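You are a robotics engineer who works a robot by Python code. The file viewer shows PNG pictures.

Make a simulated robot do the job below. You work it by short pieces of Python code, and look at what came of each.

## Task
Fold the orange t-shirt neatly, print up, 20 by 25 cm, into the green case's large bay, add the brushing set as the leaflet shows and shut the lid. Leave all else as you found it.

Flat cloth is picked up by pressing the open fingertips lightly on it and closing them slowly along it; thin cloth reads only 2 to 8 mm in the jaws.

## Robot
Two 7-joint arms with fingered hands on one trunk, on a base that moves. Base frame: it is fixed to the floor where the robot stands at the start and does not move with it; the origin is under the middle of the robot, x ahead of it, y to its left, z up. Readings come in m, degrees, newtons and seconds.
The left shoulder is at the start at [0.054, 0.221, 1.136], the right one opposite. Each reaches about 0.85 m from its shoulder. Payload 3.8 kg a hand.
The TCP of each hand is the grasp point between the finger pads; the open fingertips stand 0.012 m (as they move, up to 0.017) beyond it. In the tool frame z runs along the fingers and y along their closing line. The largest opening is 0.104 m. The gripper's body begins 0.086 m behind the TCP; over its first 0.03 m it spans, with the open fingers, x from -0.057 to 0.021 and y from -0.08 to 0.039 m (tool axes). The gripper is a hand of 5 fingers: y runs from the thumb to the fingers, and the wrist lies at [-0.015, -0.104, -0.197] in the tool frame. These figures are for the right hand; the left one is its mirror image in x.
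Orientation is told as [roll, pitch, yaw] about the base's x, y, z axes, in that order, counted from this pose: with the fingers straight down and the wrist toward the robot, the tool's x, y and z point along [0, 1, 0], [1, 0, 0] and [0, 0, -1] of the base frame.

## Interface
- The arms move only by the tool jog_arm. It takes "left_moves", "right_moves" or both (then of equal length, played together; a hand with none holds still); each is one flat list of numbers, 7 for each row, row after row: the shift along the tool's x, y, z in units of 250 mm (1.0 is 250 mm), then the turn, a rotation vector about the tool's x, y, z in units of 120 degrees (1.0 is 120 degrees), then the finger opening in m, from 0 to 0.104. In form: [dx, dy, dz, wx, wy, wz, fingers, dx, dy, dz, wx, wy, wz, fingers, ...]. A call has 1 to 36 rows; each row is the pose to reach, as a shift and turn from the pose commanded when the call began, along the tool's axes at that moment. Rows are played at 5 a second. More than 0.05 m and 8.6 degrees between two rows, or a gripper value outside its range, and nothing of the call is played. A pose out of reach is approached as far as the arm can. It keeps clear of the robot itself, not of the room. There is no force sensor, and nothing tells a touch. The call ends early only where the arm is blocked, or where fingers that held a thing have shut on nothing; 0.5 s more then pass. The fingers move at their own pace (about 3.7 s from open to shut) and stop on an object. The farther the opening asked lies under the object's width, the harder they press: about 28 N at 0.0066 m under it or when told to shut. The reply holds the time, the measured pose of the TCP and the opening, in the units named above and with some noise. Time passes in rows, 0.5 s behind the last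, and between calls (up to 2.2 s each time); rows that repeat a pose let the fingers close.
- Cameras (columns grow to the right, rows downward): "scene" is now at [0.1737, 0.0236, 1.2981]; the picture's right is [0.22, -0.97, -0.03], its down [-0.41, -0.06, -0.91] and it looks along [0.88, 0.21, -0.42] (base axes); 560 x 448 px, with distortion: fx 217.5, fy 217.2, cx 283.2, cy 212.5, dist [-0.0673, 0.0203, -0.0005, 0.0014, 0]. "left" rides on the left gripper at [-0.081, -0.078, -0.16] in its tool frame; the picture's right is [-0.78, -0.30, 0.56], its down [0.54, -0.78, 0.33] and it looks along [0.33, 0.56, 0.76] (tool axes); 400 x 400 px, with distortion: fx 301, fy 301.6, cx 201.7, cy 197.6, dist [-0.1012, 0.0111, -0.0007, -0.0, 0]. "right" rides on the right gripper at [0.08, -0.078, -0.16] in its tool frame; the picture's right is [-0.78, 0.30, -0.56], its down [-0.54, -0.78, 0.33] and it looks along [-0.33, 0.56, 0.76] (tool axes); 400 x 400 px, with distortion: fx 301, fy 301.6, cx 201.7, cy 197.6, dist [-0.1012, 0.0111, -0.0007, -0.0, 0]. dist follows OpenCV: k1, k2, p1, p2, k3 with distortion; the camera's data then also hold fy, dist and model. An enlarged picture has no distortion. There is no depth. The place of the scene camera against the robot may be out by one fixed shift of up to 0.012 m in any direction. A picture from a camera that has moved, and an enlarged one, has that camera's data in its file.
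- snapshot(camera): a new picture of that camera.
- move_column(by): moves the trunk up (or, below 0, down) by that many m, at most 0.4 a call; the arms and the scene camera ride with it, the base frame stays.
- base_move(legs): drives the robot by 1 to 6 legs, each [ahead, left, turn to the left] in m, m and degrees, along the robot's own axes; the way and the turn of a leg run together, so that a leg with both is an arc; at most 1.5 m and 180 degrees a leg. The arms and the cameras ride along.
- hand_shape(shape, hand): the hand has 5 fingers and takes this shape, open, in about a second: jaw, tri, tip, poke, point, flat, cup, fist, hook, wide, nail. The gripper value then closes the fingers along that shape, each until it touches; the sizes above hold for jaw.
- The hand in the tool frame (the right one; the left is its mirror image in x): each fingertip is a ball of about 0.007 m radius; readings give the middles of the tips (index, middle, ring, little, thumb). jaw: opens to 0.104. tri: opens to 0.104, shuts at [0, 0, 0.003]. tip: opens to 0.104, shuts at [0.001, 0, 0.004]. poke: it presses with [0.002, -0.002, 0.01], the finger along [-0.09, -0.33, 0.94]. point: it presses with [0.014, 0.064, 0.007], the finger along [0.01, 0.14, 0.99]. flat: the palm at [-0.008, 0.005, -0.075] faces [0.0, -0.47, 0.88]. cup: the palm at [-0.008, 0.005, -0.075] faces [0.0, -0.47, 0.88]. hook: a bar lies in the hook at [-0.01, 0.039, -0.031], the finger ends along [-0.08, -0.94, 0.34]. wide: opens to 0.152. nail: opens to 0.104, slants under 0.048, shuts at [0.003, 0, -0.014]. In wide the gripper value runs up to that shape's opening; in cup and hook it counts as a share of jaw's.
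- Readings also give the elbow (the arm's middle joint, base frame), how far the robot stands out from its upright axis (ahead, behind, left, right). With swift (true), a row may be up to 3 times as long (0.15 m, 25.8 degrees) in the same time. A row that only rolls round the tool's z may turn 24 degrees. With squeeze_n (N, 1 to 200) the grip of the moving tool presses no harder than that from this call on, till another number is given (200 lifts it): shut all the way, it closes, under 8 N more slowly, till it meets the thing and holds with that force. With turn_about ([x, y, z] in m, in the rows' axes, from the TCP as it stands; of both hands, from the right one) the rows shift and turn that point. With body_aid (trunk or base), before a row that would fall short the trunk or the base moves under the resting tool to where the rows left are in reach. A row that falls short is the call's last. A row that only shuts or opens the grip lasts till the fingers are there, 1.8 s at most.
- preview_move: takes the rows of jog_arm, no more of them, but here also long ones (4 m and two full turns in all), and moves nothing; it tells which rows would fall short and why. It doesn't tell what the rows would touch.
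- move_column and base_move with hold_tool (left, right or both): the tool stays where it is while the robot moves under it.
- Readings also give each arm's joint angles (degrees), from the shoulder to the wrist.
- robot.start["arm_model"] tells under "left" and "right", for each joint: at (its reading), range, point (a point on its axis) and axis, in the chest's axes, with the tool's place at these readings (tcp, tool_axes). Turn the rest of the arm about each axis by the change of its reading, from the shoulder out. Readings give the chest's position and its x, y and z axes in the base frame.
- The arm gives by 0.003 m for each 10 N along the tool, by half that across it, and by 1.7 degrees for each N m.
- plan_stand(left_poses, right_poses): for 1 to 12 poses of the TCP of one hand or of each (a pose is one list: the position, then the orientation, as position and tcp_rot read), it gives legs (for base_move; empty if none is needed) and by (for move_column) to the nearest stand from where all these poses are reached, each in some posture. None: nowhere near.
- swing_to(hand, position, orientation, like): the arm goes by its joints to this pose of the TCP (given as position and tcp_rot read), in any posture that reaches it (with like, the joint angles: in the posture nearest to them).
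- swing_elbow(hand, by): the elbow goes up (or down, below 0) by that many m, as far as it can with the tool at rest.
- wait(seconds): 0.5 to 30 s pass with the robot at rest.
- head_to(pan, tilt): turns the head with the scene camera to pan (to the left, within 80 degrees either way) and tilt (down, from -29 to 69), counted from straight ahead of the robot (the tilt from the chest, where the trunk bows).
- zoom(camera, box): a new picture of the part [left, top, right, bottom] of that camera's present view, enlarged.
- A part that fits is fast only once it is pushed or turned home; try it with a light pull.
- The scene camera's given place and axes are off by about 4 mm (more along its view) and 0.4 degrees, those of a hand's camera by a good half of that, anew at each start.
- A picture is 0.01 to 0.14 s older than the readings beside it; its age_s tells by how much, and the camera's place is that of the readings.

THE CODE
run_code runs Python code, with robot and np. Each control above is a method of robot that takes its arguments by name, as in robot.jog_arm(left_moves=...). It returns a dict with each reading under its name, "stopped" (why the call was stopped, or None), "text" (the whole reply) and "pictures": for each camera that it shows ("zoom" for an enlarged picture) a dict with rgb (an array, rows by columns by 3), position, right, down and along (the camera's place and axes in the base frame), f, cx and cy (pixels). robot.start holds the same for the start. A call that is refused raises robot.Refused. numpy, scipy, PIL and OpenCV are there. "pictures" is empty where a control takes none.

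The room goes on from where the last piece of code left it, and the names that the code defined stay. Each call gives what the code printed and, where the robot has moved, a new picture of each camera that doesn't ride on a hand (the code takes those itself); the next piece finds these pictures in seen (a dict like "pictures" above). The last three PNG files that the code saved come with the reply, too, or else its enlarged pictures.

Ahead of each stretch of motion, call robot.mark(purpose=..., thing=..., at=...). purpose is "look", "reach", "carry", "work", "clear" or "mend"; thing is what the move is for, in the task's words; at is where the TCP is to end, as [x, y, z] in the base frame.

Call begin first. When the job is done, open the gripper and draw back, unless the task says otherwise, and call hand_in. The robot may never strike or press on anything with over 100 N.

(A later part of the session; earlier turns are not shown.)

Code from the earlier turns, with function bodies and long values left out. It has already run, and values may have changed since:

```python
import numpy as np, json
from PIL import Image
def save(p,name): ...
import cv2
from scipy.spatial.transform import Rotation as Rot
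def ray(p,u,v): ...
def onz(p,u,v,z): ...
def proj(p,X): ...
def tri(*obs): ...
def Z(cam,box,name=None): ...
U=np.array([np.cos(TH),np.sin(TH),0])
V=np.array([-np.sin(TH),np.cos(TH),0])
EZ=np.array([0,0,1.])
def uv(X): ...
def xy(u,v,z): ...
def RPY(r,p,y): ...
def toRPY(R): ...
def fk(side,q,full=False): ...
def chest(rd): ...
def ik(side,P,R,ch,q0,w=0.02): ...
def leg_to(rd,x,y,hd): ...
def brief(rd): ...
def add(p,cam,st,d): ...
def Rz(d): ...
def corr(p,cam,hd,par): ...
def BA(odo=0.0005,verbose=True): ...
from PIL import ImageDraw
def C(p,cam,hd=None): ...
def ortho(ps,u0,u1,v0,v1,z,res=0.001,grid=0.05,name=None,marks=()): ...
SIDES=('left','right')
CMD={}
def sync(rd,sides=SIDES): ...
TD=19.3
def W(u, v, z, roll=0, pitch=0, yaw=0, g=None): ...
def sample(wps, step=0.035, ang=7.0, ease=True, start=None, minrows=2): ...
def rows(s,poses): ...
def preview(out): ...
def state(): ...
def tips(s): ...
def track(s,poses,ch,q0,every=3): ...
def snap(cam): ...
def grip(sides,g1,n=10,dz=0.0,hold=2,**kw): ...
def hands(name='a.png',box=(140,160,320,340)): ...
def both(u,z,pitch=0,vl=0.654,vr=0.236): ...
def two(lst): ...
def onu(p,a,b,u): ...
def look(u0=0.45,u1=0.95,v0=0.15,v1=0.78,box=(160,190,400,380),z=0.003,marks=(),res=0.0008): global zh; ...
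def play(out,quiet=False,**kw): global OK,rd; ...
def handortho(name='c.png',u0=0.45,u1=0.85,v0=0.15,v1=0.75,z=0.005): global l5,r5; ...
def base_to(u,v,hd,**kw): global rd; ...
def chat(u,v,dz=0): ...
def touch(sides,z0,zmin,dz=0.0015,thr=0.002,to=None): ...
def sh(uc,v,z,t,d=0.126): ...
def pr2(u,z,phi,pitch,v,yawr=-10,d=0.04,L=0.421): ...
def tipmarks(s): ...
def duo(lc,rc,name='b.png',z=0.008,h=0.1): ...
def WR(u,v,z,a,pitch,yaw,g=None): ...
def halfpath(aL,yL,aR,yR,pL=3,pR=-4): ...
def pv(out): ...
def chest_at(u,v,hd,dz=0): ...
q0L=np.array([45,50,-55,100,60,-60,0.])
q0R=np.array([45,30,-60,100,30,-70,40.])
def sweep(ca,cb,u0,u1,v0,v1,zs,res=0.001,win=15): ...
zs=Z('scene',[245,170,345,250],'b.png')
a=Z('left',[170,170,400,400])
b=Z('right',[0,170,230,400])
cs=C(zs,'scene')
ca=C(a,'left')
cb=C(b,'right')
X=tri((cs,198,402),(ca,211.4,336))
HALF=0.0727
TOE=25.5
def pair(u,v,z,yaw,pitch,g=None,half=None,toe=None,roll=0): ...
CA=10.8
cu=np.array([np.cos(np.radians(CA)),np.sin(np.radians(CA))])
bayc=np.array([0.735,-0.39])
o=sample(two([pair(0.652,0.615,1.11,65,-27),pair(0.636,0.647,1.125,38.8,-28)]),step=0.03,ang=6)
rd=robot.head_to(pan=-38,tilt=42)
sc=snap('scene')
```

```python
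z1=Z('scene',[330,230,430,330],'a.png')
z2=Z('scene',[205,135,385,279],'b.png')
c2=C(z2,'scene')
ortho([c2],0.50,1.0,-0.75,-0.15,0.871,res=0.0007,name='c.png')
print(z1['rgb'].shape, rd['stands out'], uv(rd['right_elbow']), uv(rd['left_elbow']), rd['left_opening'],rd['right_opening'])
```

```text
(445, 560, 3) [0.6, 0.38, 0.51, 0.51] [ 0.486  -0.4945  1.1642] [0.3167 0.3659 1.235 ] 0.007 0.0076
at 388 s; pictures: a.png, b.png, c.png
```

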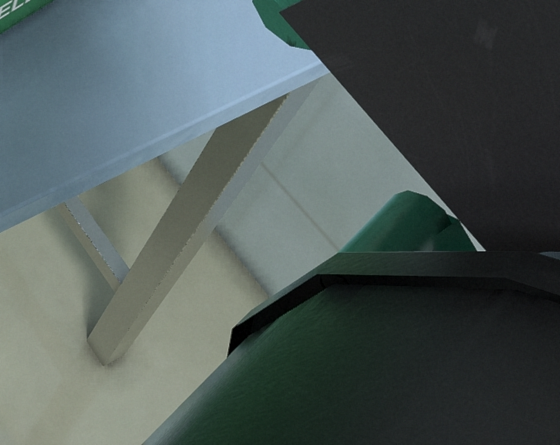

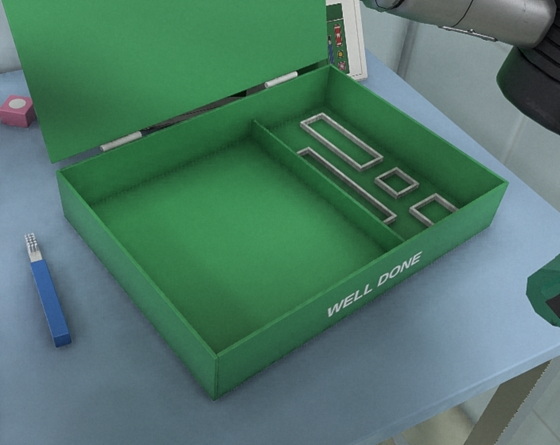

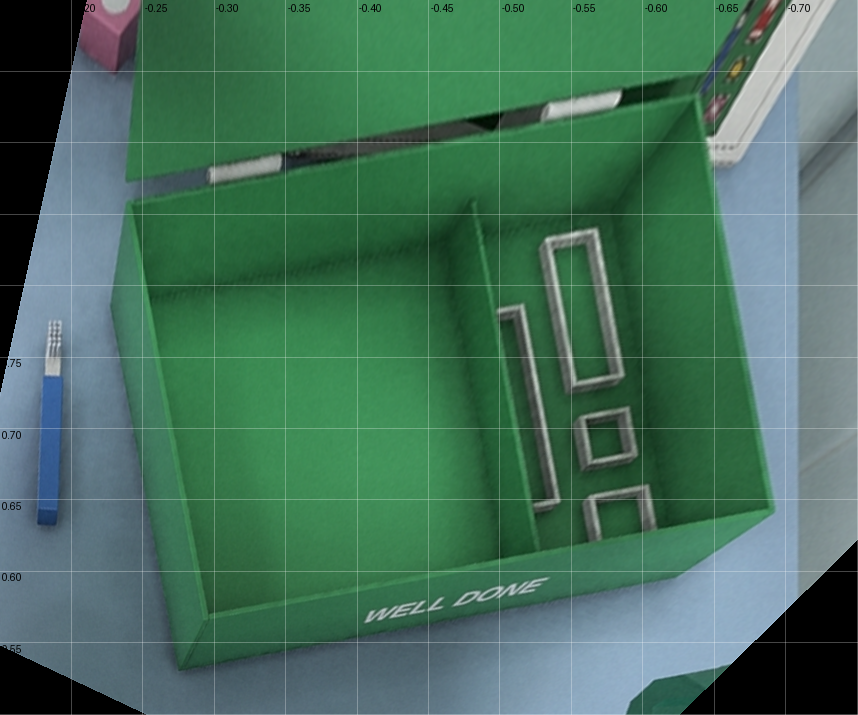

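```python
c1=C(z1,'scene')
for px in [(163,163),(218,230),(268,292)]: print('wall foot',uv(onz(c1,px[0],px[1],0.0)))
print('leg foot',uv(onz(c1,105,362,0.0)))
for n_,px,z in [('FL',(217,355),0.871),('BL',(60,172),0.871),('BR',(333,67),0.871),('FR',(508,184),0.871),('FLb',(215,399),0.803),('BLb',(65,217),0.803),('FRb',(489,227),0.803),('div back',(255,120),0.836),('div fr',(402,241),0.836)]:
    print(n_,uv(onz(c2,px[0],px[1],z)))
```

```text
wall foot [ 0.7267 -1.0175  0.    ]
wall foot [ 0.5962 -1.0192  0.    ]
wall foot [ 0.4875 -1.0194  0.    ]
leg foot [ 0.5139 -0.7339  0.    ]
FL [ 0.569  -0.2961  0.871 ]
BL [ 0.8549 -0.2422  0.871 ]
BR [ 0.9256 -0.6372  0.871 ]
FR [ 0.6395 -0.6892  0.871 ]
FLb [ 0.5675 -0.295   0.803 ]
BLb [ 0.8571 -0.2384  0.803 ]
FRb [ 0.6397 -0.6896  0.803 ]
div back [ 0.9009 -0.5073  0.836 ]
div fr [ 0.6401 -0.5523  0.836 ]
at 388 s; pictures: none, as the robot has not moved
```

```python
CA=10.6; cu=np.array([np.cos(np.radians(CA)),np.sin(np.radians(CA))]); cv=np.array([-cu[1],cu[0]])
FL=np.array([0.568,-0.2955])
def ab(a,b): return FL+a*cu-b*cv
def toab(p): d=np.array(p[:2])-FL; return np.array([d@cu,-d@cv]+list(p[2:]))
rd=robot.head_to(pan=0,tilt=42)
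B=ab(0.146-0.585,0.1345-0.045); print(B)
base_to(B[0],B[1],TD+CA)
state(); print(rd['stands out'],uv(rd['right_elbow']))
l5=snap('left'); r5=snap('right'); Image.fromarray(np.hstack([l5['rgb'],r5['rgb']])).save('a.png')
z2=Z('scene',[170,90,420,290],'b.png'); c2=C(z2,'scene')
ortho([c2],0.50,1.0,-0.75,-0.15,0.871,res=0.0007,name='c.png',marks=[ab(0,0),ab(0.2925,0),ab(0,0.401),ab(0.2925,0.401)])
```

```text
[ 0.153  -0.4642]
base [ 0.1519 -0.4664] 30.6 stopped None
t 391.9 stopped None chest [ 0.1501 -0.4717  1.2151]
left uvz [ 0.6926 -0.2892  1.1257] err mm [0. 0. 0.] rot [  0.1 -27.9 -14. ] open 0.0068 q [102, 55, -91, 118, 45, -45, 59]
right uvz [ 0.7213 -0.4323  1.126 ] err mm [0. 0. 0.] rot [  0.  -28.1  37. ] open 0.0076 q [77, 52, -64, 117, 44, -54, 45]
[0.6, 0.36, 0.5, 0.51] [ 0.4669 -0.8479  1.1638]
at 393 s; pictures: scene, a.png, b.png, c.png
```

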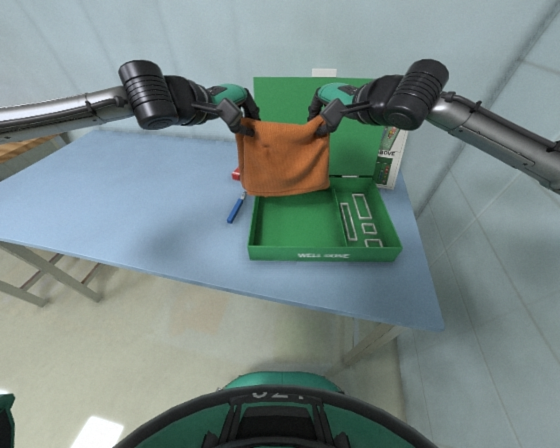

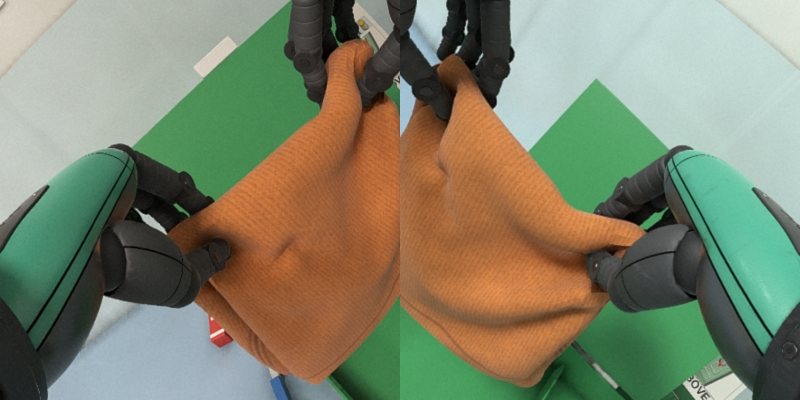

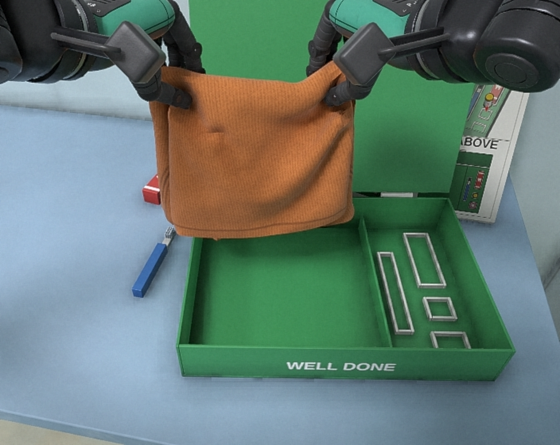

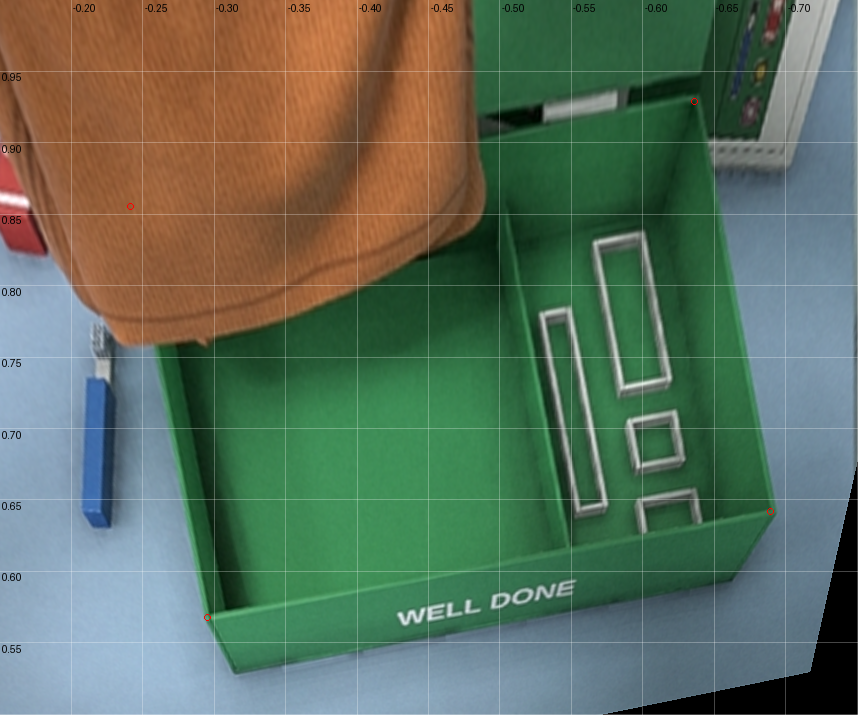

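```python
def onab(c,px,py,a=None,b=None):
    o_,d_=ray(c,px,py); p0=toab(uv(o_)); p1=toab(uv(o_+d_)); k=0 if a is not None else 1
    t=((a if k==0 else b)-p0[k])/(p1[k]-p0[k]); return p0+t*(p1-p0)
for s in SIDES: print(s,toab(uv(rd[s+'_position'])))
for n_,px in [('hemL',(180,236)),('hemR',(350,220)),('tip',(217,239)),('shL',(163,215)),('edgeR',(354,190))]:
    print(n_,[onab(c2,*px,a=a_).round(3) for a_ in (0.115,0.135,0.16)])
sc=snap('scene'); cs=C(sc,'scene')
z3=Z('scene',[235,55,415,199],'b.png'); c3=C(z3,'scene')
print('lid TL',onab(cs,254,77,b=0.0))
cl=C(l5,'left'); cr=C(r5,'right')
X,e=tri((c2,180,236),(cl,320,383)); print('hemL',toab(uv(X)),e)
X,e=tri((c2,350,220),(cr,128,386)); print('hemR',toab(uv(X)),e)
```

```text
left [0.1237 0.0167 1.1257]
right [0.1255 0.1626 1.126 ]
hemL [array([ 0.115, -0.003,  0.943]), array([ 0.135, -0.007,  0.925]), array([ 0.16 , -0.013,  0.903])]
hemR [array([0.115, 0.207, 0.973]), array([0.135, 0.212, 0.956]), array([0.16 , 0.218, 0.935])]
tip [array([0.115, 0.044, 0.939]), array([0.135, 0.041, 0.921]), array([0.16 , 0.038, 0.898])]
shL [array([ 0.115, -0.02 ,  0.977]), array([ 0.135, -0.025,  0.961]), array([ 0.16 , -0.032,  0.94 ])]
edgeR [array([0.115, 0.204, 1.017]), array([0.135, 0.209, 1.003]), array([0.16 , 0.215, 0.984])]
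lid TL [0.3864 0.     1.1619]
hemL [ 0.1212 -0.0047  0.9377] [0.0004, 0.0004]
hemR [0.1486 0.2141 0.9449] [0.0008, 0.0008]
at 394 s; pictures: b.png
```

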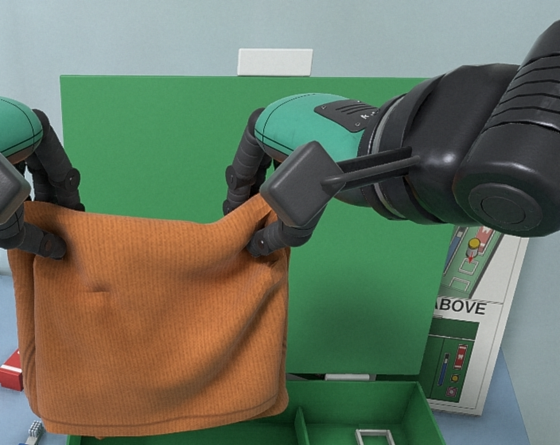

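```python
def pc(a,b,z,p,g=None,yaw=0,**kw):
    c_=ab(a,b); return pair(c_[0],c_[1],z,CA+yaw,p,g,**kw)
robot.mark(purpose='carry',thing='orange t-shirt into the large bay',at=xy(*ab(0.055,0.133),0.845).tolist())
o1=sample(two([pc(0.172,0.131,1.122,-27),pc(0.197,0.132,1.075,-25),pc(0.217,0.132,1.04,-22)]),step=0.018)
st={s:o1[s][-1] for s in SIDES}
o2=sample(two([pc(0.182,0.132,0.998,-15),pc(0.133,0.132,0.952,-6),pc(0.09,0.132,0.897,5),pc(0.060,0.132,0.856,13)]),step=0.018,start=st)
o={s:o1[s]+o2[s] for s in SIDES}
t=pv(o); print(t,len(o['left']))
if 'every row' in t: play(o)
l5=snap('left'); r5=snap('right'); Image.fromarray(np.hstack([l5['rgb'],r5['rgb']])).save('a.png')
z2=Z('scene',[220,140,400,284],'b.png'); c2=C(z2,'scene')
```

```text
every row is in reach 27
t 399.3 stopped None chest [ 0.1501 -0.4685  1.2145]
left uvz [ 0.6374 -0.3404  0.8556] err mm [-0.5  2.3 -0.4] rot [ -0.1  12.8 -14.7] open 0.0063 q [88, 30, -105, 94, 64, -55, 49]
right uvz [ 0.6645 -0.4828  0.8562] err mm [-0.2  2.8  0.2] rot [-0.1 12.9 36. ] open 0.0057 q [67, 44, -79, 100, 56, -65, 34]
at 400 s; pictures: scene, a.png, b.png
```

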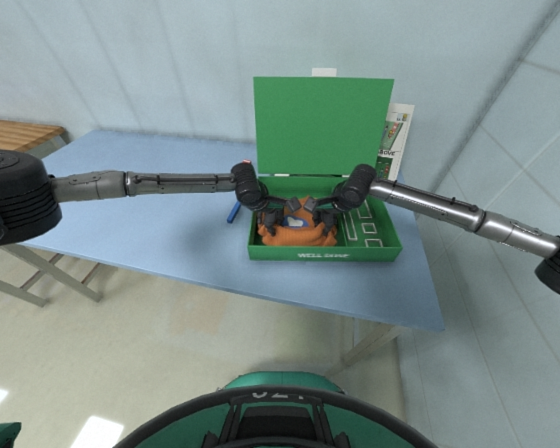

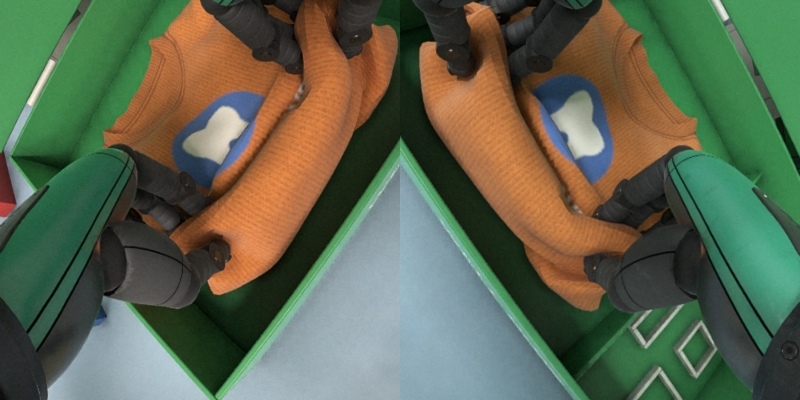

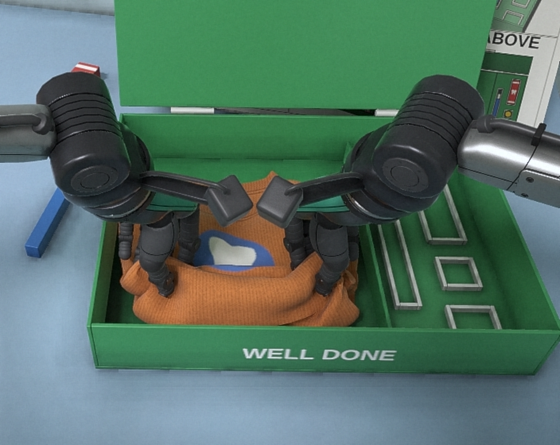

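```python
def orthoc(ps,a0,a1,b0,b1,z,res=0.0006,name=None,marks=(),grid=0.05):
    if isinstance(ps,dict): ps=[ps]
    As=np.arange(a1,a0,-res); Bs=np.arange(b0,b1,res); AA,BB=np.meshgrid(As,Bs,indexing='ij')
    P=FL+AA[...,None]*cu-BB[...,None]*cv; X=P[...,:1]*U+P[...,1:]*V+z*EZ
    out=np.zeros(AA.shape+(3,),np.uint8)
    for p in ps:
        px=proj(p,X.reshape(-1,3)).reshape(AA.shape+(2,)).astype(np.float32)
        im=cv2.remap(p['rgb'],px[...,0],px[...,1],cv2.INTER_CUBIC); H,W_=p['rgb'].shape[:2]
        ok=(px[...,0]>=0)&(px[...,0]<W_-1)&(px[...,1]>=0)&(px[...,1]<H-1)&((X-p['position'])@p['along']>0.02); out[ok]=im[ok]
    I=Image.fromarray(out); d=ImageDraw.Draw(I,'RGBA')
    if grid:
        for a_ in np.arange(np.ceil(a0/grid)*grid,a1,grid):
            y=(a1-a_)/res; d.line([(0,y),(I.width,y)],fill=(255,255,255,70)); d.text((2,y),'%.2f'%a_,fill=(255,255,0,255))
        for b_ in np.arange(np.ceil(b0/grid)*grid,b1,grid):
            x=(b_-b0)/res; d.line([(x,0),(x,I.height)],fill=(255,255,255,70)); d.text((x+2,2),'%.2f'%b_,fill=(255,255,0,255))
    for m in marks:
        x=(m[1]-b0)/res; y=(a1-m[0])/res; d.ellipse([x-3,y-3,x+3,y+3],outline=(255,0,0,255))
    if name: I.save(name)
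    return np.array(I)
cl=C(l5,'left'); cr=C(r5,'right')
Image.fromarray(np.hstack([orthoc(c_,-0.02,0.31,-0.02,0.29,0.815) for c_ in (cl,cr)])).save('a.png')
for n_,pl,pr in [('tipL',(104,133),(243,34)),('tipR',(151,40),(297,119)),('print top',(193,160),(182,100)),('hem bulge R',(385,95),(198,310)),('fold corner L',(216,295),(20,45))]:
    X,e=tri((cl,*pl),(cr,*pr)); print(n_,toab(uv(X)).round(3),e)
for s in SIDES: print(s,[toab(t_).round(3) for t_ in tips(s)])
```

```text
tipL [0.271 0.065 0.799] [0.0016, 0.0016]
tipR [0.257 0.176 0.817] [0.0009, 0.0009]
print top [0.167 0.096 0.774] [0.0043, 0.0043]
hem bulge R [-0.035  0.083  1.126] [0.0165, 0.0165]
fold corner L [0.04  0.039 0.852] [0.001, 0.001]
left [array([0.069, 0.073, 0.847]), array([0.075, 0.052, 0.849]), array([0.078, 0.034, 0.854]), array([0.088, 0.022, 0.865]), array([0.054, 0.063, 0.855])]
right [array([0.069, 0.192, 0.848]), array([0.078, 0.206, 0.85 ]), array([0.08 , 0.224, 0.853]), array([0.088, 0.236, 0.866]), array([0.058, 0.206, 0.857])]
at 400 s; pictures: a.png
```

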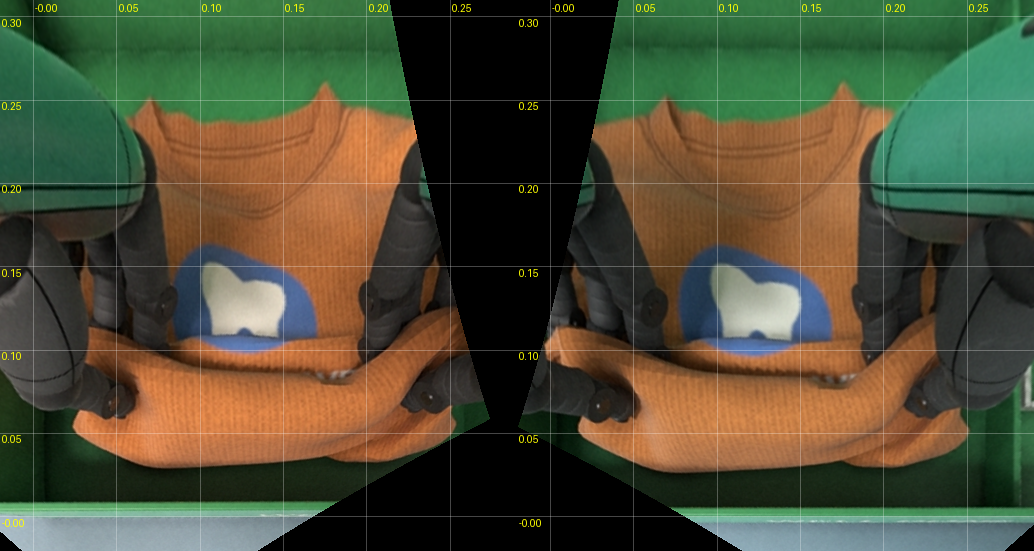

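```python
def ptilt(a,b,z,al,g=None,half=HALF,toe=TOE):
    Rr=Rz(TD+CA)@Rot.from_rotvec([0,-np.radians(al),0]).as_matrix()
    return ([xy(*ab(a,b-half),z),Rr@RPY(0,0,-toe),g],[xy(*ab(a,b+half),z),Rr@RPY(0,0,toe),g])
o=sample(two([ptilt(0.066,0.134,0.860,8),ptilt(0.070,0.135,0.870,34)]),step=0.01,ang=5.5)
t=pv(o); print(t,len(o['left']))
if 'every row' in t: play(o)
l5=snap('left'); r5=snap('right'); Image.fromarray(np.hstack([l5['rgb'],r5['rgb']])).save('a.png')
z2=Z('scene',[220,140,400,284],'b.png'); c2=C(z2,'scene')
```

```text
every row is in reach 11
t 402.3 stopped None chest [ 0.1499 -0.4685  1.2154]
left uvz [ 0.6479 -0.3412  0.87  ] err mm [-0.3  2.6 -0. ] rot [ 16.  -30.3 -19.1] open 0.0063 q [72, 39, -107, 113, -16, -60, 87]
right uvz [ 0.6747 -0.484   0.8707] err mm [-0.4  2.8  0.7] rot [-16.3 -30.1  40.8] open 0.0051 q [43, 56, -76, 118, -20, -46, 71]
at 403 s; pictures: scene, a.png, b.png
```

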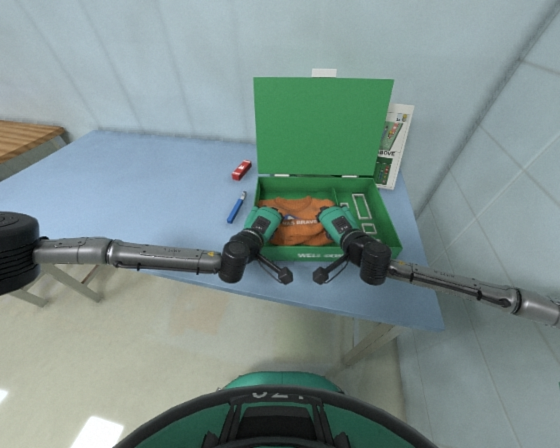

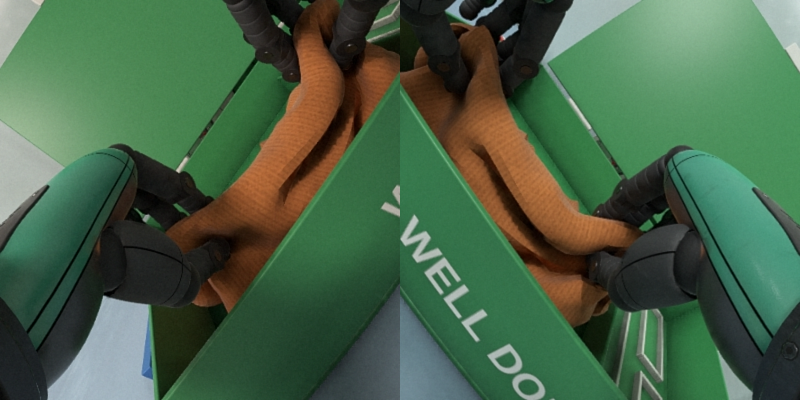

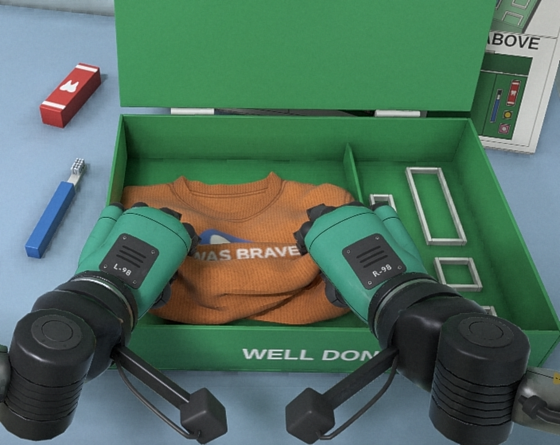

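```python
robot.mark(purpose='clear',thing='orange t-shirt',at=xy(*ab(-0.02,0.135),0.96).tolist())
o1={}
for s in SIDES:
    P,R,g0=CMD[s]
    o1[s]=[[P+EZ*0.0012*(i+1),R,g] for i,g in enumerate([0.012,0.018,0.024,0.028,0.028])]
st={s:o1[s][-1] for s in SIDES}
o2=sample(two([ptilt(0.050,0.135,0.892,34,0.028),ptilt(0.018,0.135,0.913,33,0.028),ptilt(-0.02,0.135,0.965,28,0.03,half=0.10)]),step=0.014,ang=5,start=st)
o={s:o1[s]+o2[s] for s in SIDES}
t=pv(o); print(t)
if 'every row' in t: play(o)
l5=snap('left'); r5=snap('right'); Image.fromarray(np.hstack([l5['rgb'],r5['rgb']])).save('a.png')
z2=Z('scene',[220,140,400,284],'b.png'); c2=C(z2,'scene')
orthoc(c2,-0.02,0.31,-0.02,0.41,0.82,name='c.png');
```

```text
right hand would fall short: row 16, 17 (row 16: joint 4 at its end (1 is at the shoulder); short by 0.009 m and 1.0 degrees; the last pose is in reach with the trunk moved by 0.05 m; with body_aid the robot looks for a place from which the rows are in reach)
at 403 s; pictures: scene, a.png, b.png, c.png
```

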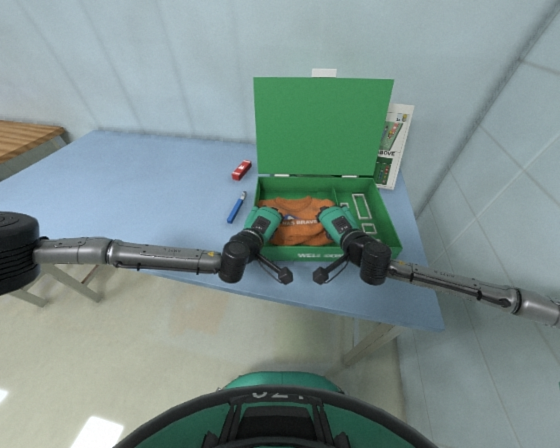

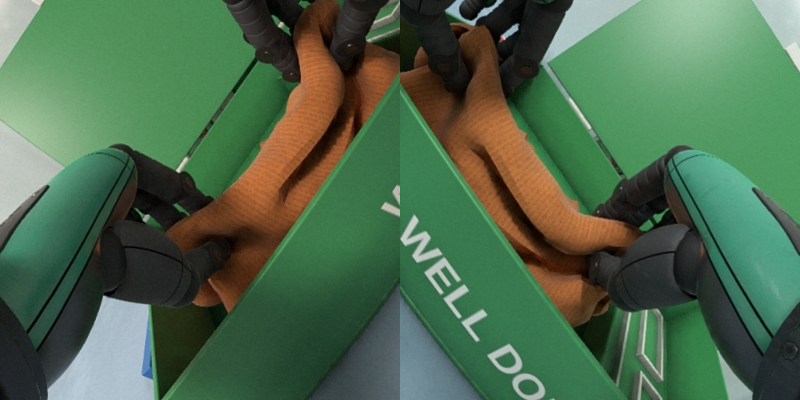

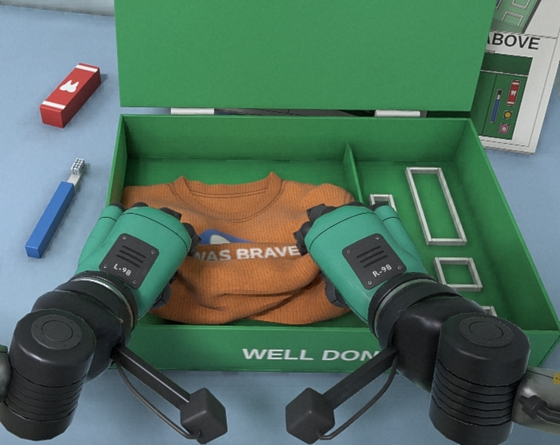

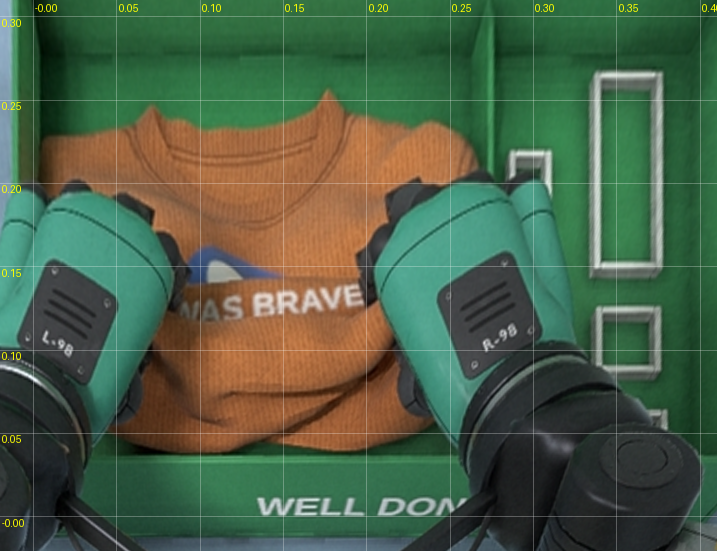

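```python
o2=sample(two([ptilt(0.050,0.135,0.892,34,0.028),ptilt(0.020,0.135,0.913,31,0.028),ptilt(0.012,0.135,0.96,12,0.03,half=0.105)]),step=0.014,ang=5,start=st)
o={s:o1[s]+o2[s] for s in SIDES}
t=pv(o); print(t)
if 'every row' in t: play(o)
l5=snap('left'); r5=snap('right'); Image.fromarray(np.hstack([l5['rgb'],r5['rgb']])).save('a.png')
z2=Z('scene',[235,160,375,272],'b.png'); c2=C(z2,'scene')
cl=C(l5,'left'); cr=C(r5,'right')
Image.fromarray(np.hstack([orthoc(c_,-0.02,0.31,-0.02,0.29,0.82) for c_ in (cl,cr)])).save('c.png')
```

```text
every row is in reach
t 406.8 stopped None chest [ 0.1499 -0.4685  1.2153]
left uvz [ 0.5851 -0.3203  0.9594] err mm [-0.2  2.5 -0.6] rot [  5.  -10.9 -15.4] open 0.0287 q [89, 52, -100, 130, 32, -61, 68]
right uvz [ 0.6242 -0.5271  0.9599] err mm [ 0.2  2.1 -0.1] rot [ -5.4 -10.7  36.8] open 0.0277 q [58, 70, -68, 134, 36, -57, 47]
at 407 s; pictures: scene, a.png, b.png, c.png
```

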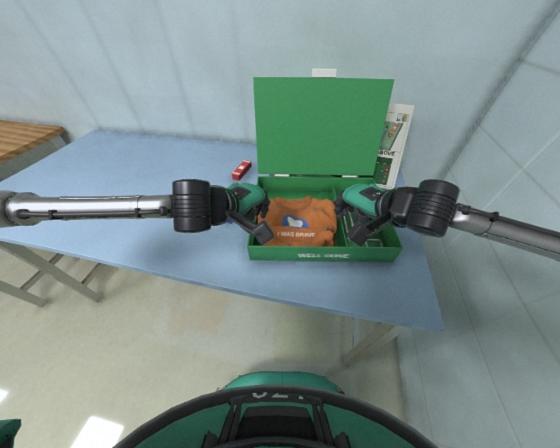

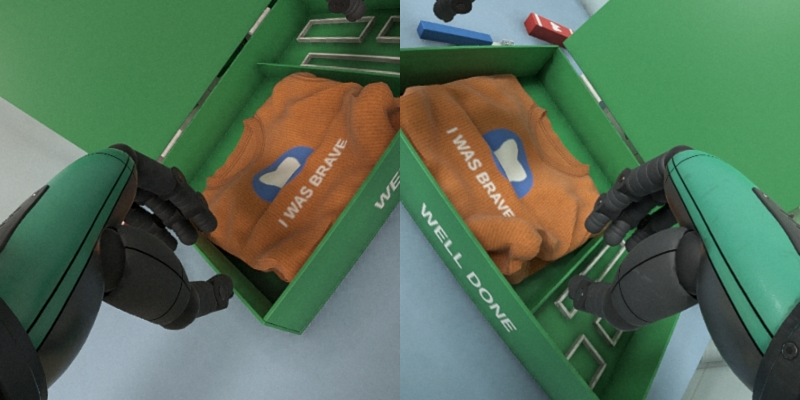

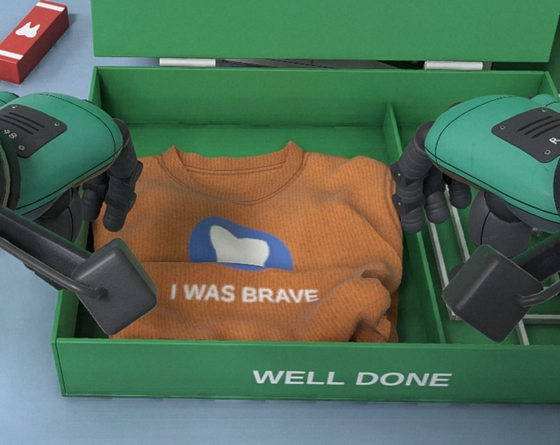

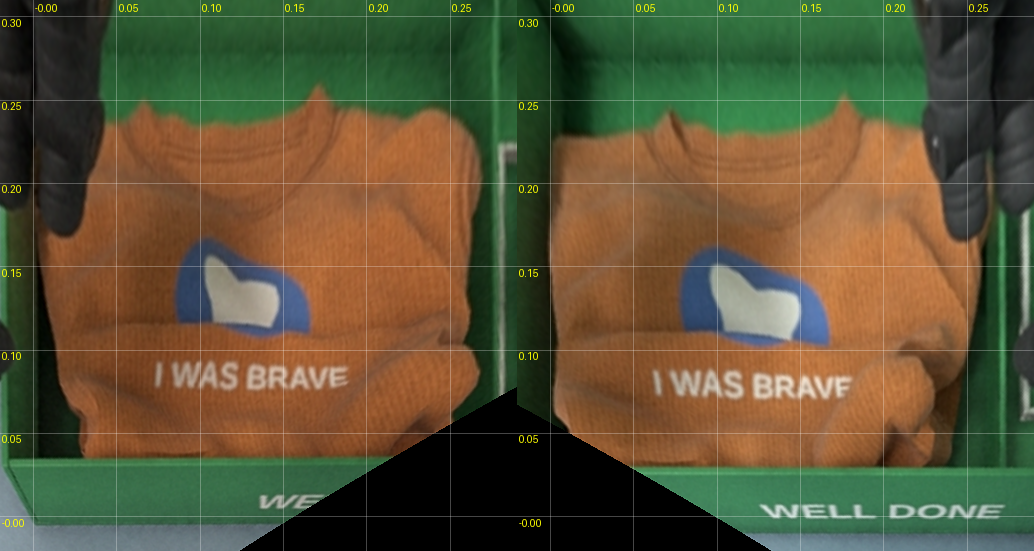

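```python
def sweepc(cams,a0,a1,b0,b1,zs,res=0.001,win=13):
    sc=[]
    for z in zs:
        G=[cv2.GaussianBlur(orthoc(c_,a0,a1,b0,b1,z,res=res,grid=0).astype(np.float32).mean(2),(0,0),0.8) for c_ in cams]
        f=lambda x: cv2.blur(x,(win,win)); tot=[]
        for i in range(len(G)):
            for j in range(i):
                a_,b_=G[i],G[j]; ma,mb=f(a_),f(b_); tot.append((f(a_*b_)-ma*mb)/np.sqrt((f(a_*a_)-ma*ma+1)*(f(b_*b_)-mb*mb+1)))
        sc.append(np.mean(tot,0))
    sc=np.array(sc); return np.array(zs)[sc.argmax(0)],sc.max(0)
zl=Z('left',[170,50,400,310]); zr=Z('right',[0,50,230,310])
Image.fromarray(np.hstack([zl['rgb'],zr['rgb']])).resize((1400,700),Image.BICUBIC).save('a.png')
H,S=sweepc([C(zl,'left'),C(zr,'right'),c2],0,0.29,0,0.28,np.arange(0.80,0.885,0.0015))
print('    ',' '.join('%3d'%(b_*100+0.5) for b_ in np.arange(0.01,0.275,0.01)))
for a_ in np.arange(0.26,0.015,-0.01):
    print('%.2f'%a_,' '.join(('%3d'%round((H[int((0.29-a_)/0.001),int(b_/0.001)]-0.805)*1000) if S[int((0.29-a_)/0.001),int(b_/0.001)]>0.5 else '  .') for b_ in np.arange(0.01,0.275,0.01)))
```

```text
1   2   3   4   5   6   7   8   9  10  11  12  13  14  15  16  17  18  19  20  21  22  23  24  25  26  27
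0.26   .  53  70  17  20  20  20  20  20  19  20  20  20  19  19  19  20  20  20  20  20  20  20  46  61   2  47
0.25   .  37  74  25  26  28  28  43  28  26  28  26  26  26  26  26  28  28  43  41   2  26  52  68   .  77  50
0.24   .  41  79  32  10  35  35  50  50  34  34  34  34  34  34  34  35  35  50  11  10  29  38  73   .   .  53
0.23   .  56  43  20  17  43  43  43  59  19  41  41  41  41  40  41  43  43  41  19  22  38  43  79   .   .  16
0.22   .  64  14  26  26  49  14  50  -1  -2  47  47  49  49  47  49  49  44  49  28  28  46   .   .   .  17  19
0.21   .  44  22  35  74  16  56  56   8   7  56  56  56  56  41  56  55  53  55  55  34  53   .   .  28  -2   2
0.20   .  52  77  46  59  -2  56  17  16  16  11  10  62  62  62  64  62  62  62  43  62  56   .  32  17   2   .
0.19   .  59  79  53   .   1  64  70  22  23  20  19  68  68  70  67  70  65  11  23  26  17   .  68  25   5   .
0.18   .   .  64  44   .   8  17  79  70  76  28  26  -1   1   2  74  77  73  19  19  59  23   .   .  35   4  58
0.17   .   5  73  55  67  17  26  26  77  40  40  37  10  10  10  79  79  79  23  26  29  29   .   .  25  -5  65
0.16  -5  14  77  61  62  23  37  34  34  49  49  47  13  14  16   .   .  35  50  32  32  37   .   .  32  20  64
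0.15  26  22  64  67  70  28  44  40  43  41  56  56  14  25  23  17   .  10   .   .  37  34  31   .  22  19  67
0.14  28  26   .  70  16  35  41  46  52  26  28  25   2  26  11  19   .   .   .   .  43  35  -5  -5  25  19  32
0.13  29   .   .  67  20  37  46  55  59  28  29  26  13  10  11   1  16  -5  -5  -4   2  41  37   8  26  20  40
0.12  29  34  31  31  35  43  52  68  17  29  28  13  23  43  53  13  23   7   8  11  14  47  20  71  25  34  44
0.11  29  35  35  35  28  49  79  29  29  32  29  25  29  53  56  23  19  20   .  25  25  28  34  40  28  34  44
0.10  67   7  71  38  40  47  79   5   5   4  31  37  76  70   .  31  31  31   .  37  37  71  59  70  29  32  44
0.09  61   .  65  68  50  52   2  37  20  11  32  44  41  79   .  41  43   .   .  47  19  55   .  70  34  32  44
0.08  68   .  71  71   .  14   7  49   2   1  41  52  52   1  -4   1   1  25   .   .   .  -5  50  70  35  32  40
0.07   .   .   .   .  77  76  37  61  17  16  71  71  13  14  14  52  37  25  -5   .   2  16  61  71  68  34  31
0.06  44   .   .  26   .  -1  37  23  71  58  26  20  26  29  20  34  35  37   .  14  56  22   .  71  68  32  41
0.05  10  25   .   .   .  14  10  11  35  43  38  22  40  35  34  34  43   .   5   7  70  44   .  31  68  65   .
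0.04   .  29   .   .   .  31  29  26  29  56  53  35  34  55  44  55  55  19  22  41  53  79  52  31  68  65   .
0.03   .  35   .   .   .  44  44  46  44  70  40  47  32  61  56  43   .  35  37  58  65  62  46   .   .   .   .
0.02   .  55  26  29   .  61  59  59  59   .  52  49  47  47  71  50  49  52  55  79  79  67  49   .   .   .   .
at 407 s; pictures: a.png
```

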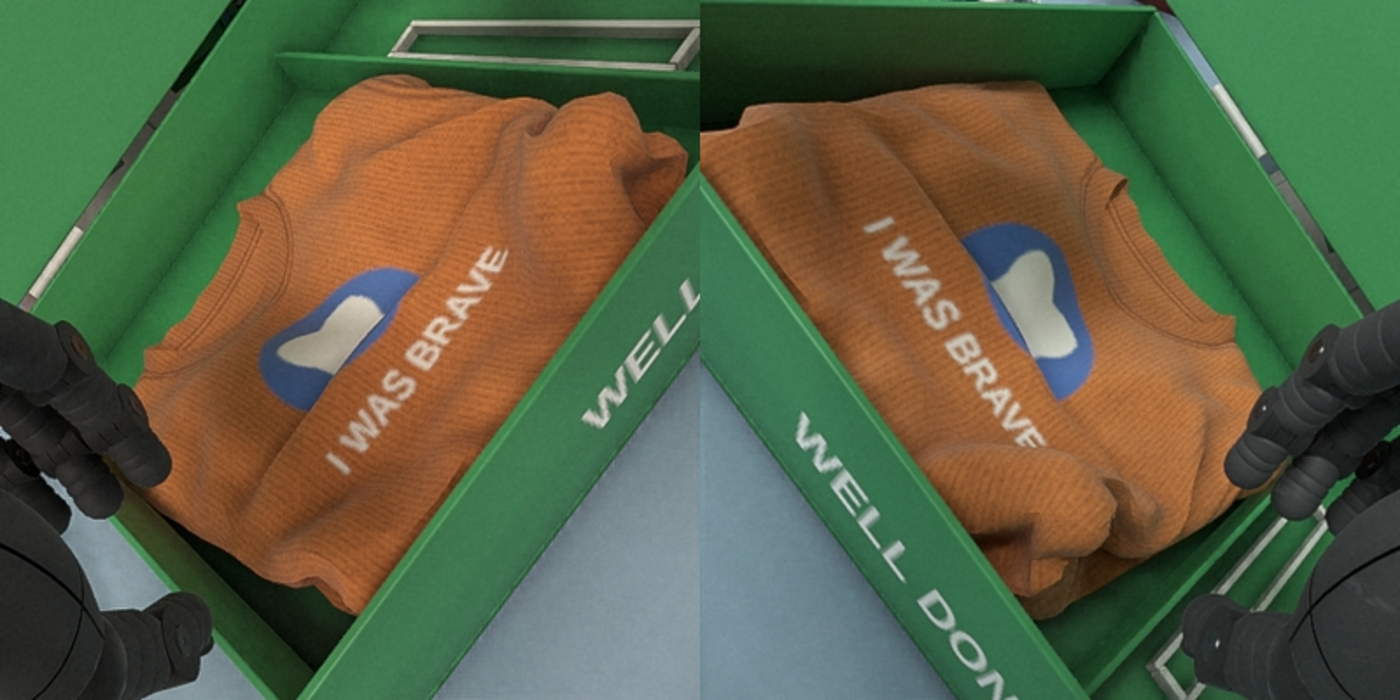

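```python
czl=C(zl,'left'); czr=C(zr,'right'); k=400/700
for n_,pl,pr in [('I',(337,462),(178,224)),('B',(425,350),(266,357)),('E',(494,262),(328,440)),('tooth L top',(278,349),(338,251)),('tooth R top',(362,297),(372,345)),('tooth notch',(322,322),(352,305)),('neck tip L',(144,349),(428,180)),('neck tip R',(237,203),(535,316)),('collar low',(281,290),(388,268))]:
    X,e=tri((czl,pl[0]*k,pl[1]*k),(czr,pr[0]*k,pr[1]*k)); print(n_,toab(uv(X)).round(3),e)
for n_,ps_,pr in [('lump dent',(355,322),(330,535)),('lump right',(390,295),(412,505))]:
    X,e=tri((c2,*ps_),(czr,pr[0]*k,pr[1]*k)); print(n_,toab(uv(X)).round(3),e)
X,e=tri((czl,638*k,150*k),(czr,330*k,535*k)); print('dent',toab(uv(X)).round(3),e)
X,e=tri((czl,612*k,94*k),(czr,412*k,505*k)); print('lump',toab(uv(X)).round(3),e)
X,e=tri((czl,530*k,135*k),(czr,420*k,488*k)); print('crease',toab(uv(X)).round(3),e)
z4=Z('scene',[255,185,345,255],'b.png')
```

```text
I [0.067 0.074 0.842] [0.0019, 0.0019]
B [0.074 0.133 0.828] [0.0026, 0.0026]
E [0.071 0.176 0.831] [0.0017, 0.0017]
tooth L top [0.136 0.103 0.836] [0.0024, 0.0024]
tooth R top [0.132 0.147 0.818] [0.0001, 0.0001]
tooth notch [0.134 0.126 0.825] [0.0026, 0.0026]
neck tip L [0.267 0.066 0.805] [0.0015, 0.0015]
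neck tip R [0.273 0.175 0.808] [0.0013, 0.0013]
collar low [0.138 0.125 0.854] [0.0026, 0.0026]
lump dent [0.04  0.208 0.839] [0.0007, 0.0007]
lump right [-0.002  0.211  0.933] [0.0046, 0.0046]
dent [0.021 0.207 0.873] [0.0027, 0.0027]
lump [0.034 0.215 0.892] [0.0025, 0.0025]
crease [0.069 0.214 0.863] [0.0013, 0.0013]
at 407 s; pictures: b.png
```

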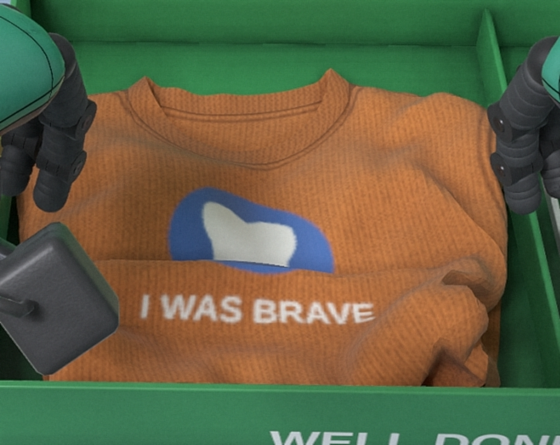

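```python
robot.mark(purpose='mend',thing='orange t-shirt (side folds opened, too wide)',at=xy(*ab(0.06,0.133),0.825).tolist())
o=sample(two([ptilt(0.058,0.134,0.912,0,0.06),ptilt(0.060,0.134,0.87,-2,0.06),ptilt(0.060,0.134,0.836,-2,0.06)]),step=0.016,ang=5)
t=pv(o); print(t)
if 'every row' in t:
    play(o,quiet=True)
    for s in SIDES: print(s,rd[s+'_position'][2]-CMD[s][0][2],[toab(t_).round(3) for t_ in tips(s)[[0,1,4]]])
    if max(rd[s+'_position'][2]-CMD[s][0][2] for s in SIDES)<0.002:
        touch(SIDES,0.830,0.814,dz=0.002,thr=0.002)
    state()
    l5=snap('left'); r5=snap('right'); Image.fromarray(np.hstack([l5['rgb'],r5['rgb']])).save('a.png')
    z2=Z('scene',[235,160,375,272],'b.png')
```

```text
every row is in reach
left 9.999999999998899e-05 [array([0.091, 0.08 , 0.831]), array([0.098, 0.065, 0.831]), array([0.027, 0.042, 0.834])]
right -0.0011999999999999789 [array([0.09 , 0.184, 0.829]), array([0.099, 0.199, 0.83 ]), array([0.027, 0.22 , 0.833])]
left cmd 0.8300 lag 0.6 tipz [0.8259 0.8254 0.8288] open 0.06
right cmd 0.8300 lag 0.2 tipz [0.8254 0.8253 0.8287] open 0.0608
left cmd 0.8280 lag 1.3 tipz [0.8247 0.8242 0.8273] open 0.06
right cmd 0.8277 lag -0.2 tipz [0.8227 0.8226 0.826 ] open 0.0608
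left cmd 0.8260 lag 2.9 tipz [0.8244 0.824  0.8268] open 0.0599
right cmd 0.8250 lag 0.3 tipz [0.8206 0.8205 0.8237] open 0.061
left cmd 0.8260 lag 2.7 tipz [0.8239 0.8238 0.8266] open 0.0604
right cmd 0.8228 lag 1.4 tipz [0.8196 0.8195 0.8225] open 0.061
left cmd 0.8260 lag 2.9 tipz [0.8237 0.824  0.8268] open 0.0612
right cmd 0.8208 lag 2.5 tipz [0.8178 0.8191 0.8216] open 0.061
t 414.1 stopped None chest [ 0.1487 -0.4682  1.2154]
left uvz [ 0.6387 -0.3432  0.8289] err mm [0.4 1.5 2.9] rot [ -0.9   1.2 -14.9] open 0.0612 q [80, 35, -103, 100, 42, -47, 60]
right uvz [ 0.6647 -0.4854  0.8233] err mm [-0.3  2.3  2.5] rot [ 0.5  1.3 36.1] open 0.061 q [55, 49, -75, 105, 41, -52, 39]
at 414 s; pictures: scene, a.png, b.png
```

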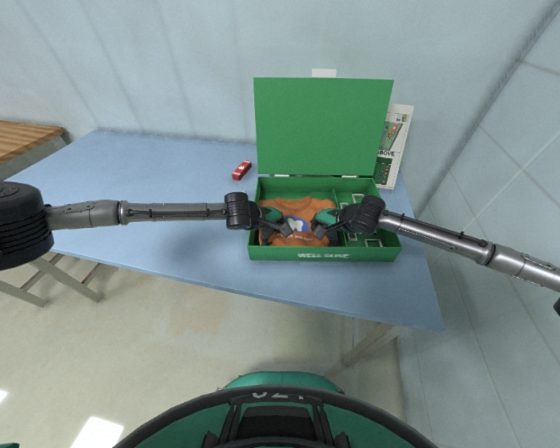

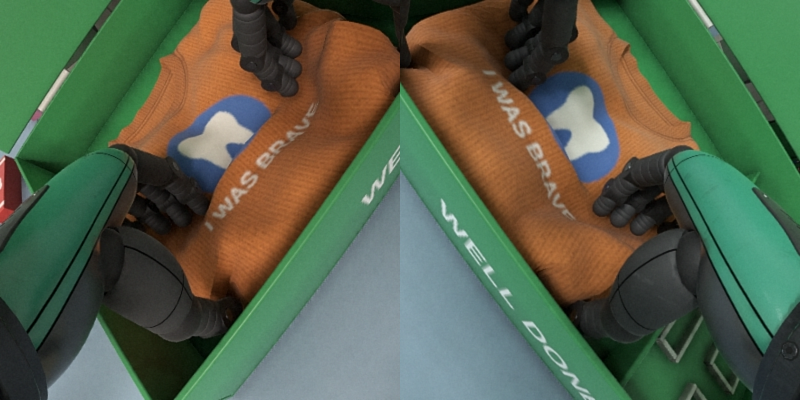

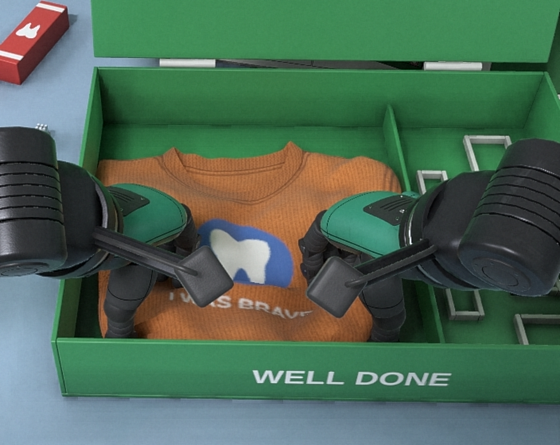

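```python
CU=np.r_[cu,0]; CUw=cu[0]*U+cu[1]*V
n=12; out={}
for s in SIDES:
    P,R,g0=CMD[s]
    out[s]=[[P+CUw*0.004*min(1,(i+1)/(n-2))-EZ*0.001*min(1,(i+1)/4),R,g0*(1-(i+1)/n)] for i in range(n)]; out[s]+=[out[s][-1]]*2
play(out)
if min(rd['left_opening'],rd['right_opening'])>0.004:
    o=sample(two([ptilt(0.068,0.134,0.86,4),ptilt(0.085,0.134,0.93,14)]),step=0.02,ang=5)
    t=pv(o); print(t)
    if 'every row' in t: play(o)
l5=snap('left'); r5=snap('right'); Image.fromarray(np.hstack([l5['rgb'],r5['rgb']])).save('a.png')
z2=Z('scene',[235,140,375,252],'b.png')
```

```text
t 419.7 stopped None chest [ 0.1492 -0.4681  1.2153]
left uvz [ 0.6427 -0.3437  0.8275] err mm [0.5 0.2 2.5] rot [ -1.1   1.2 -15.2] open 0.0112 q [80, 34, -103, 99, 43, -47, 59]
right uvz [ 0.6686 -0.4826  0.8229] err mm [-0.4  4.3  3.1] rot [ 0.7  1.4 36.4] open 0.0084 q [56, 48, -75, 104, 42, -51, 38]
every row is in reach
t 422.4 stopped None chest [ 0.15   -0.4683  1.2156]
left uvz [ 0.663  -0.3377  0.9298] err mm [ 0.2  2.4 -0.2] rot [  6.  -12.7 -15.6] open 0.0065 q [85, 40, -99, 112, 29, -55, 66]
right uvz [ 0.6895 -0.4802  0.9297] err mm [-0.   2.8 -0.3] rot [ -6.  -12.6  36.9] open 0.0067 q [59, 55, -70, 117, 31, -54, 45]
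at 423 s; pictures: scene, a.png, b.png
```

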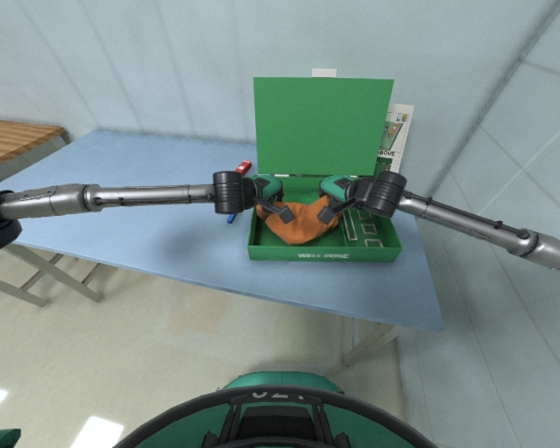

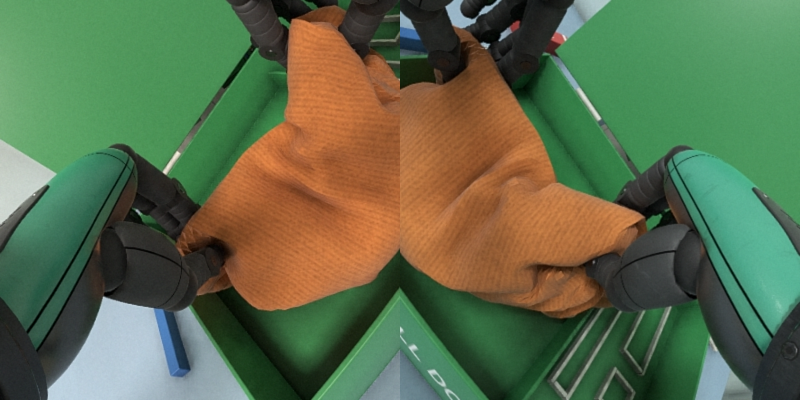

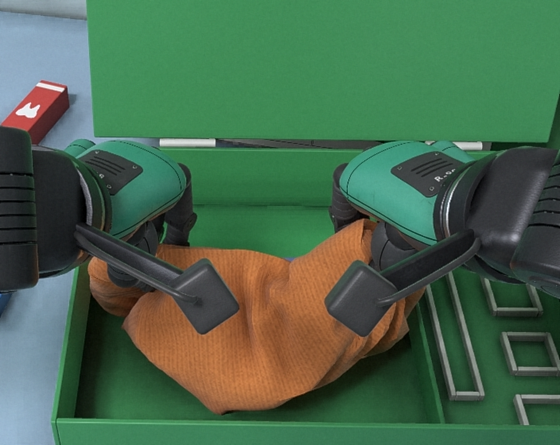

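```python
o=sample(two([ptilt(0.105,0.134,1.0,22,half=0.083),ptilt(0.125,0.134,1.08,28,half=0.085),ptilt(0.13,0.134,1.135,30,half=0.085)]),step=0.024,ang=5)
t=pv(o); print(t)
if 'every row' in t: play(o)
l5=snap('left'); r5=snap('right'); Image.fromarray(np.hstack([l5['rgb'],r5['rgb']])).save('a.png')
z2=Z('scene',[210,90,410,250],'b.png')
```

```text
every row is in reach
t 425.9 stopped None chest [ 0.1502 -0.4683  1.2153]
left uvz [ 0.7047 -0.3193  1.1347] err mm [-0.1  0.5 -0.3] rot [ 13.4 -26.7 -18.4] open 0.004 q [102, 44, -89, 115, 39, -59, 56]
right uvz [ 0.7359 -0.4827  1.1352] err mm [-0.1  4.2  0.2] rot [-14.1 -26.9  39.7] open 0.0065 q [76, 56, -61, 120, 40, -61, 38]
at 427 s; pictures: scene, a.png, b.png
```

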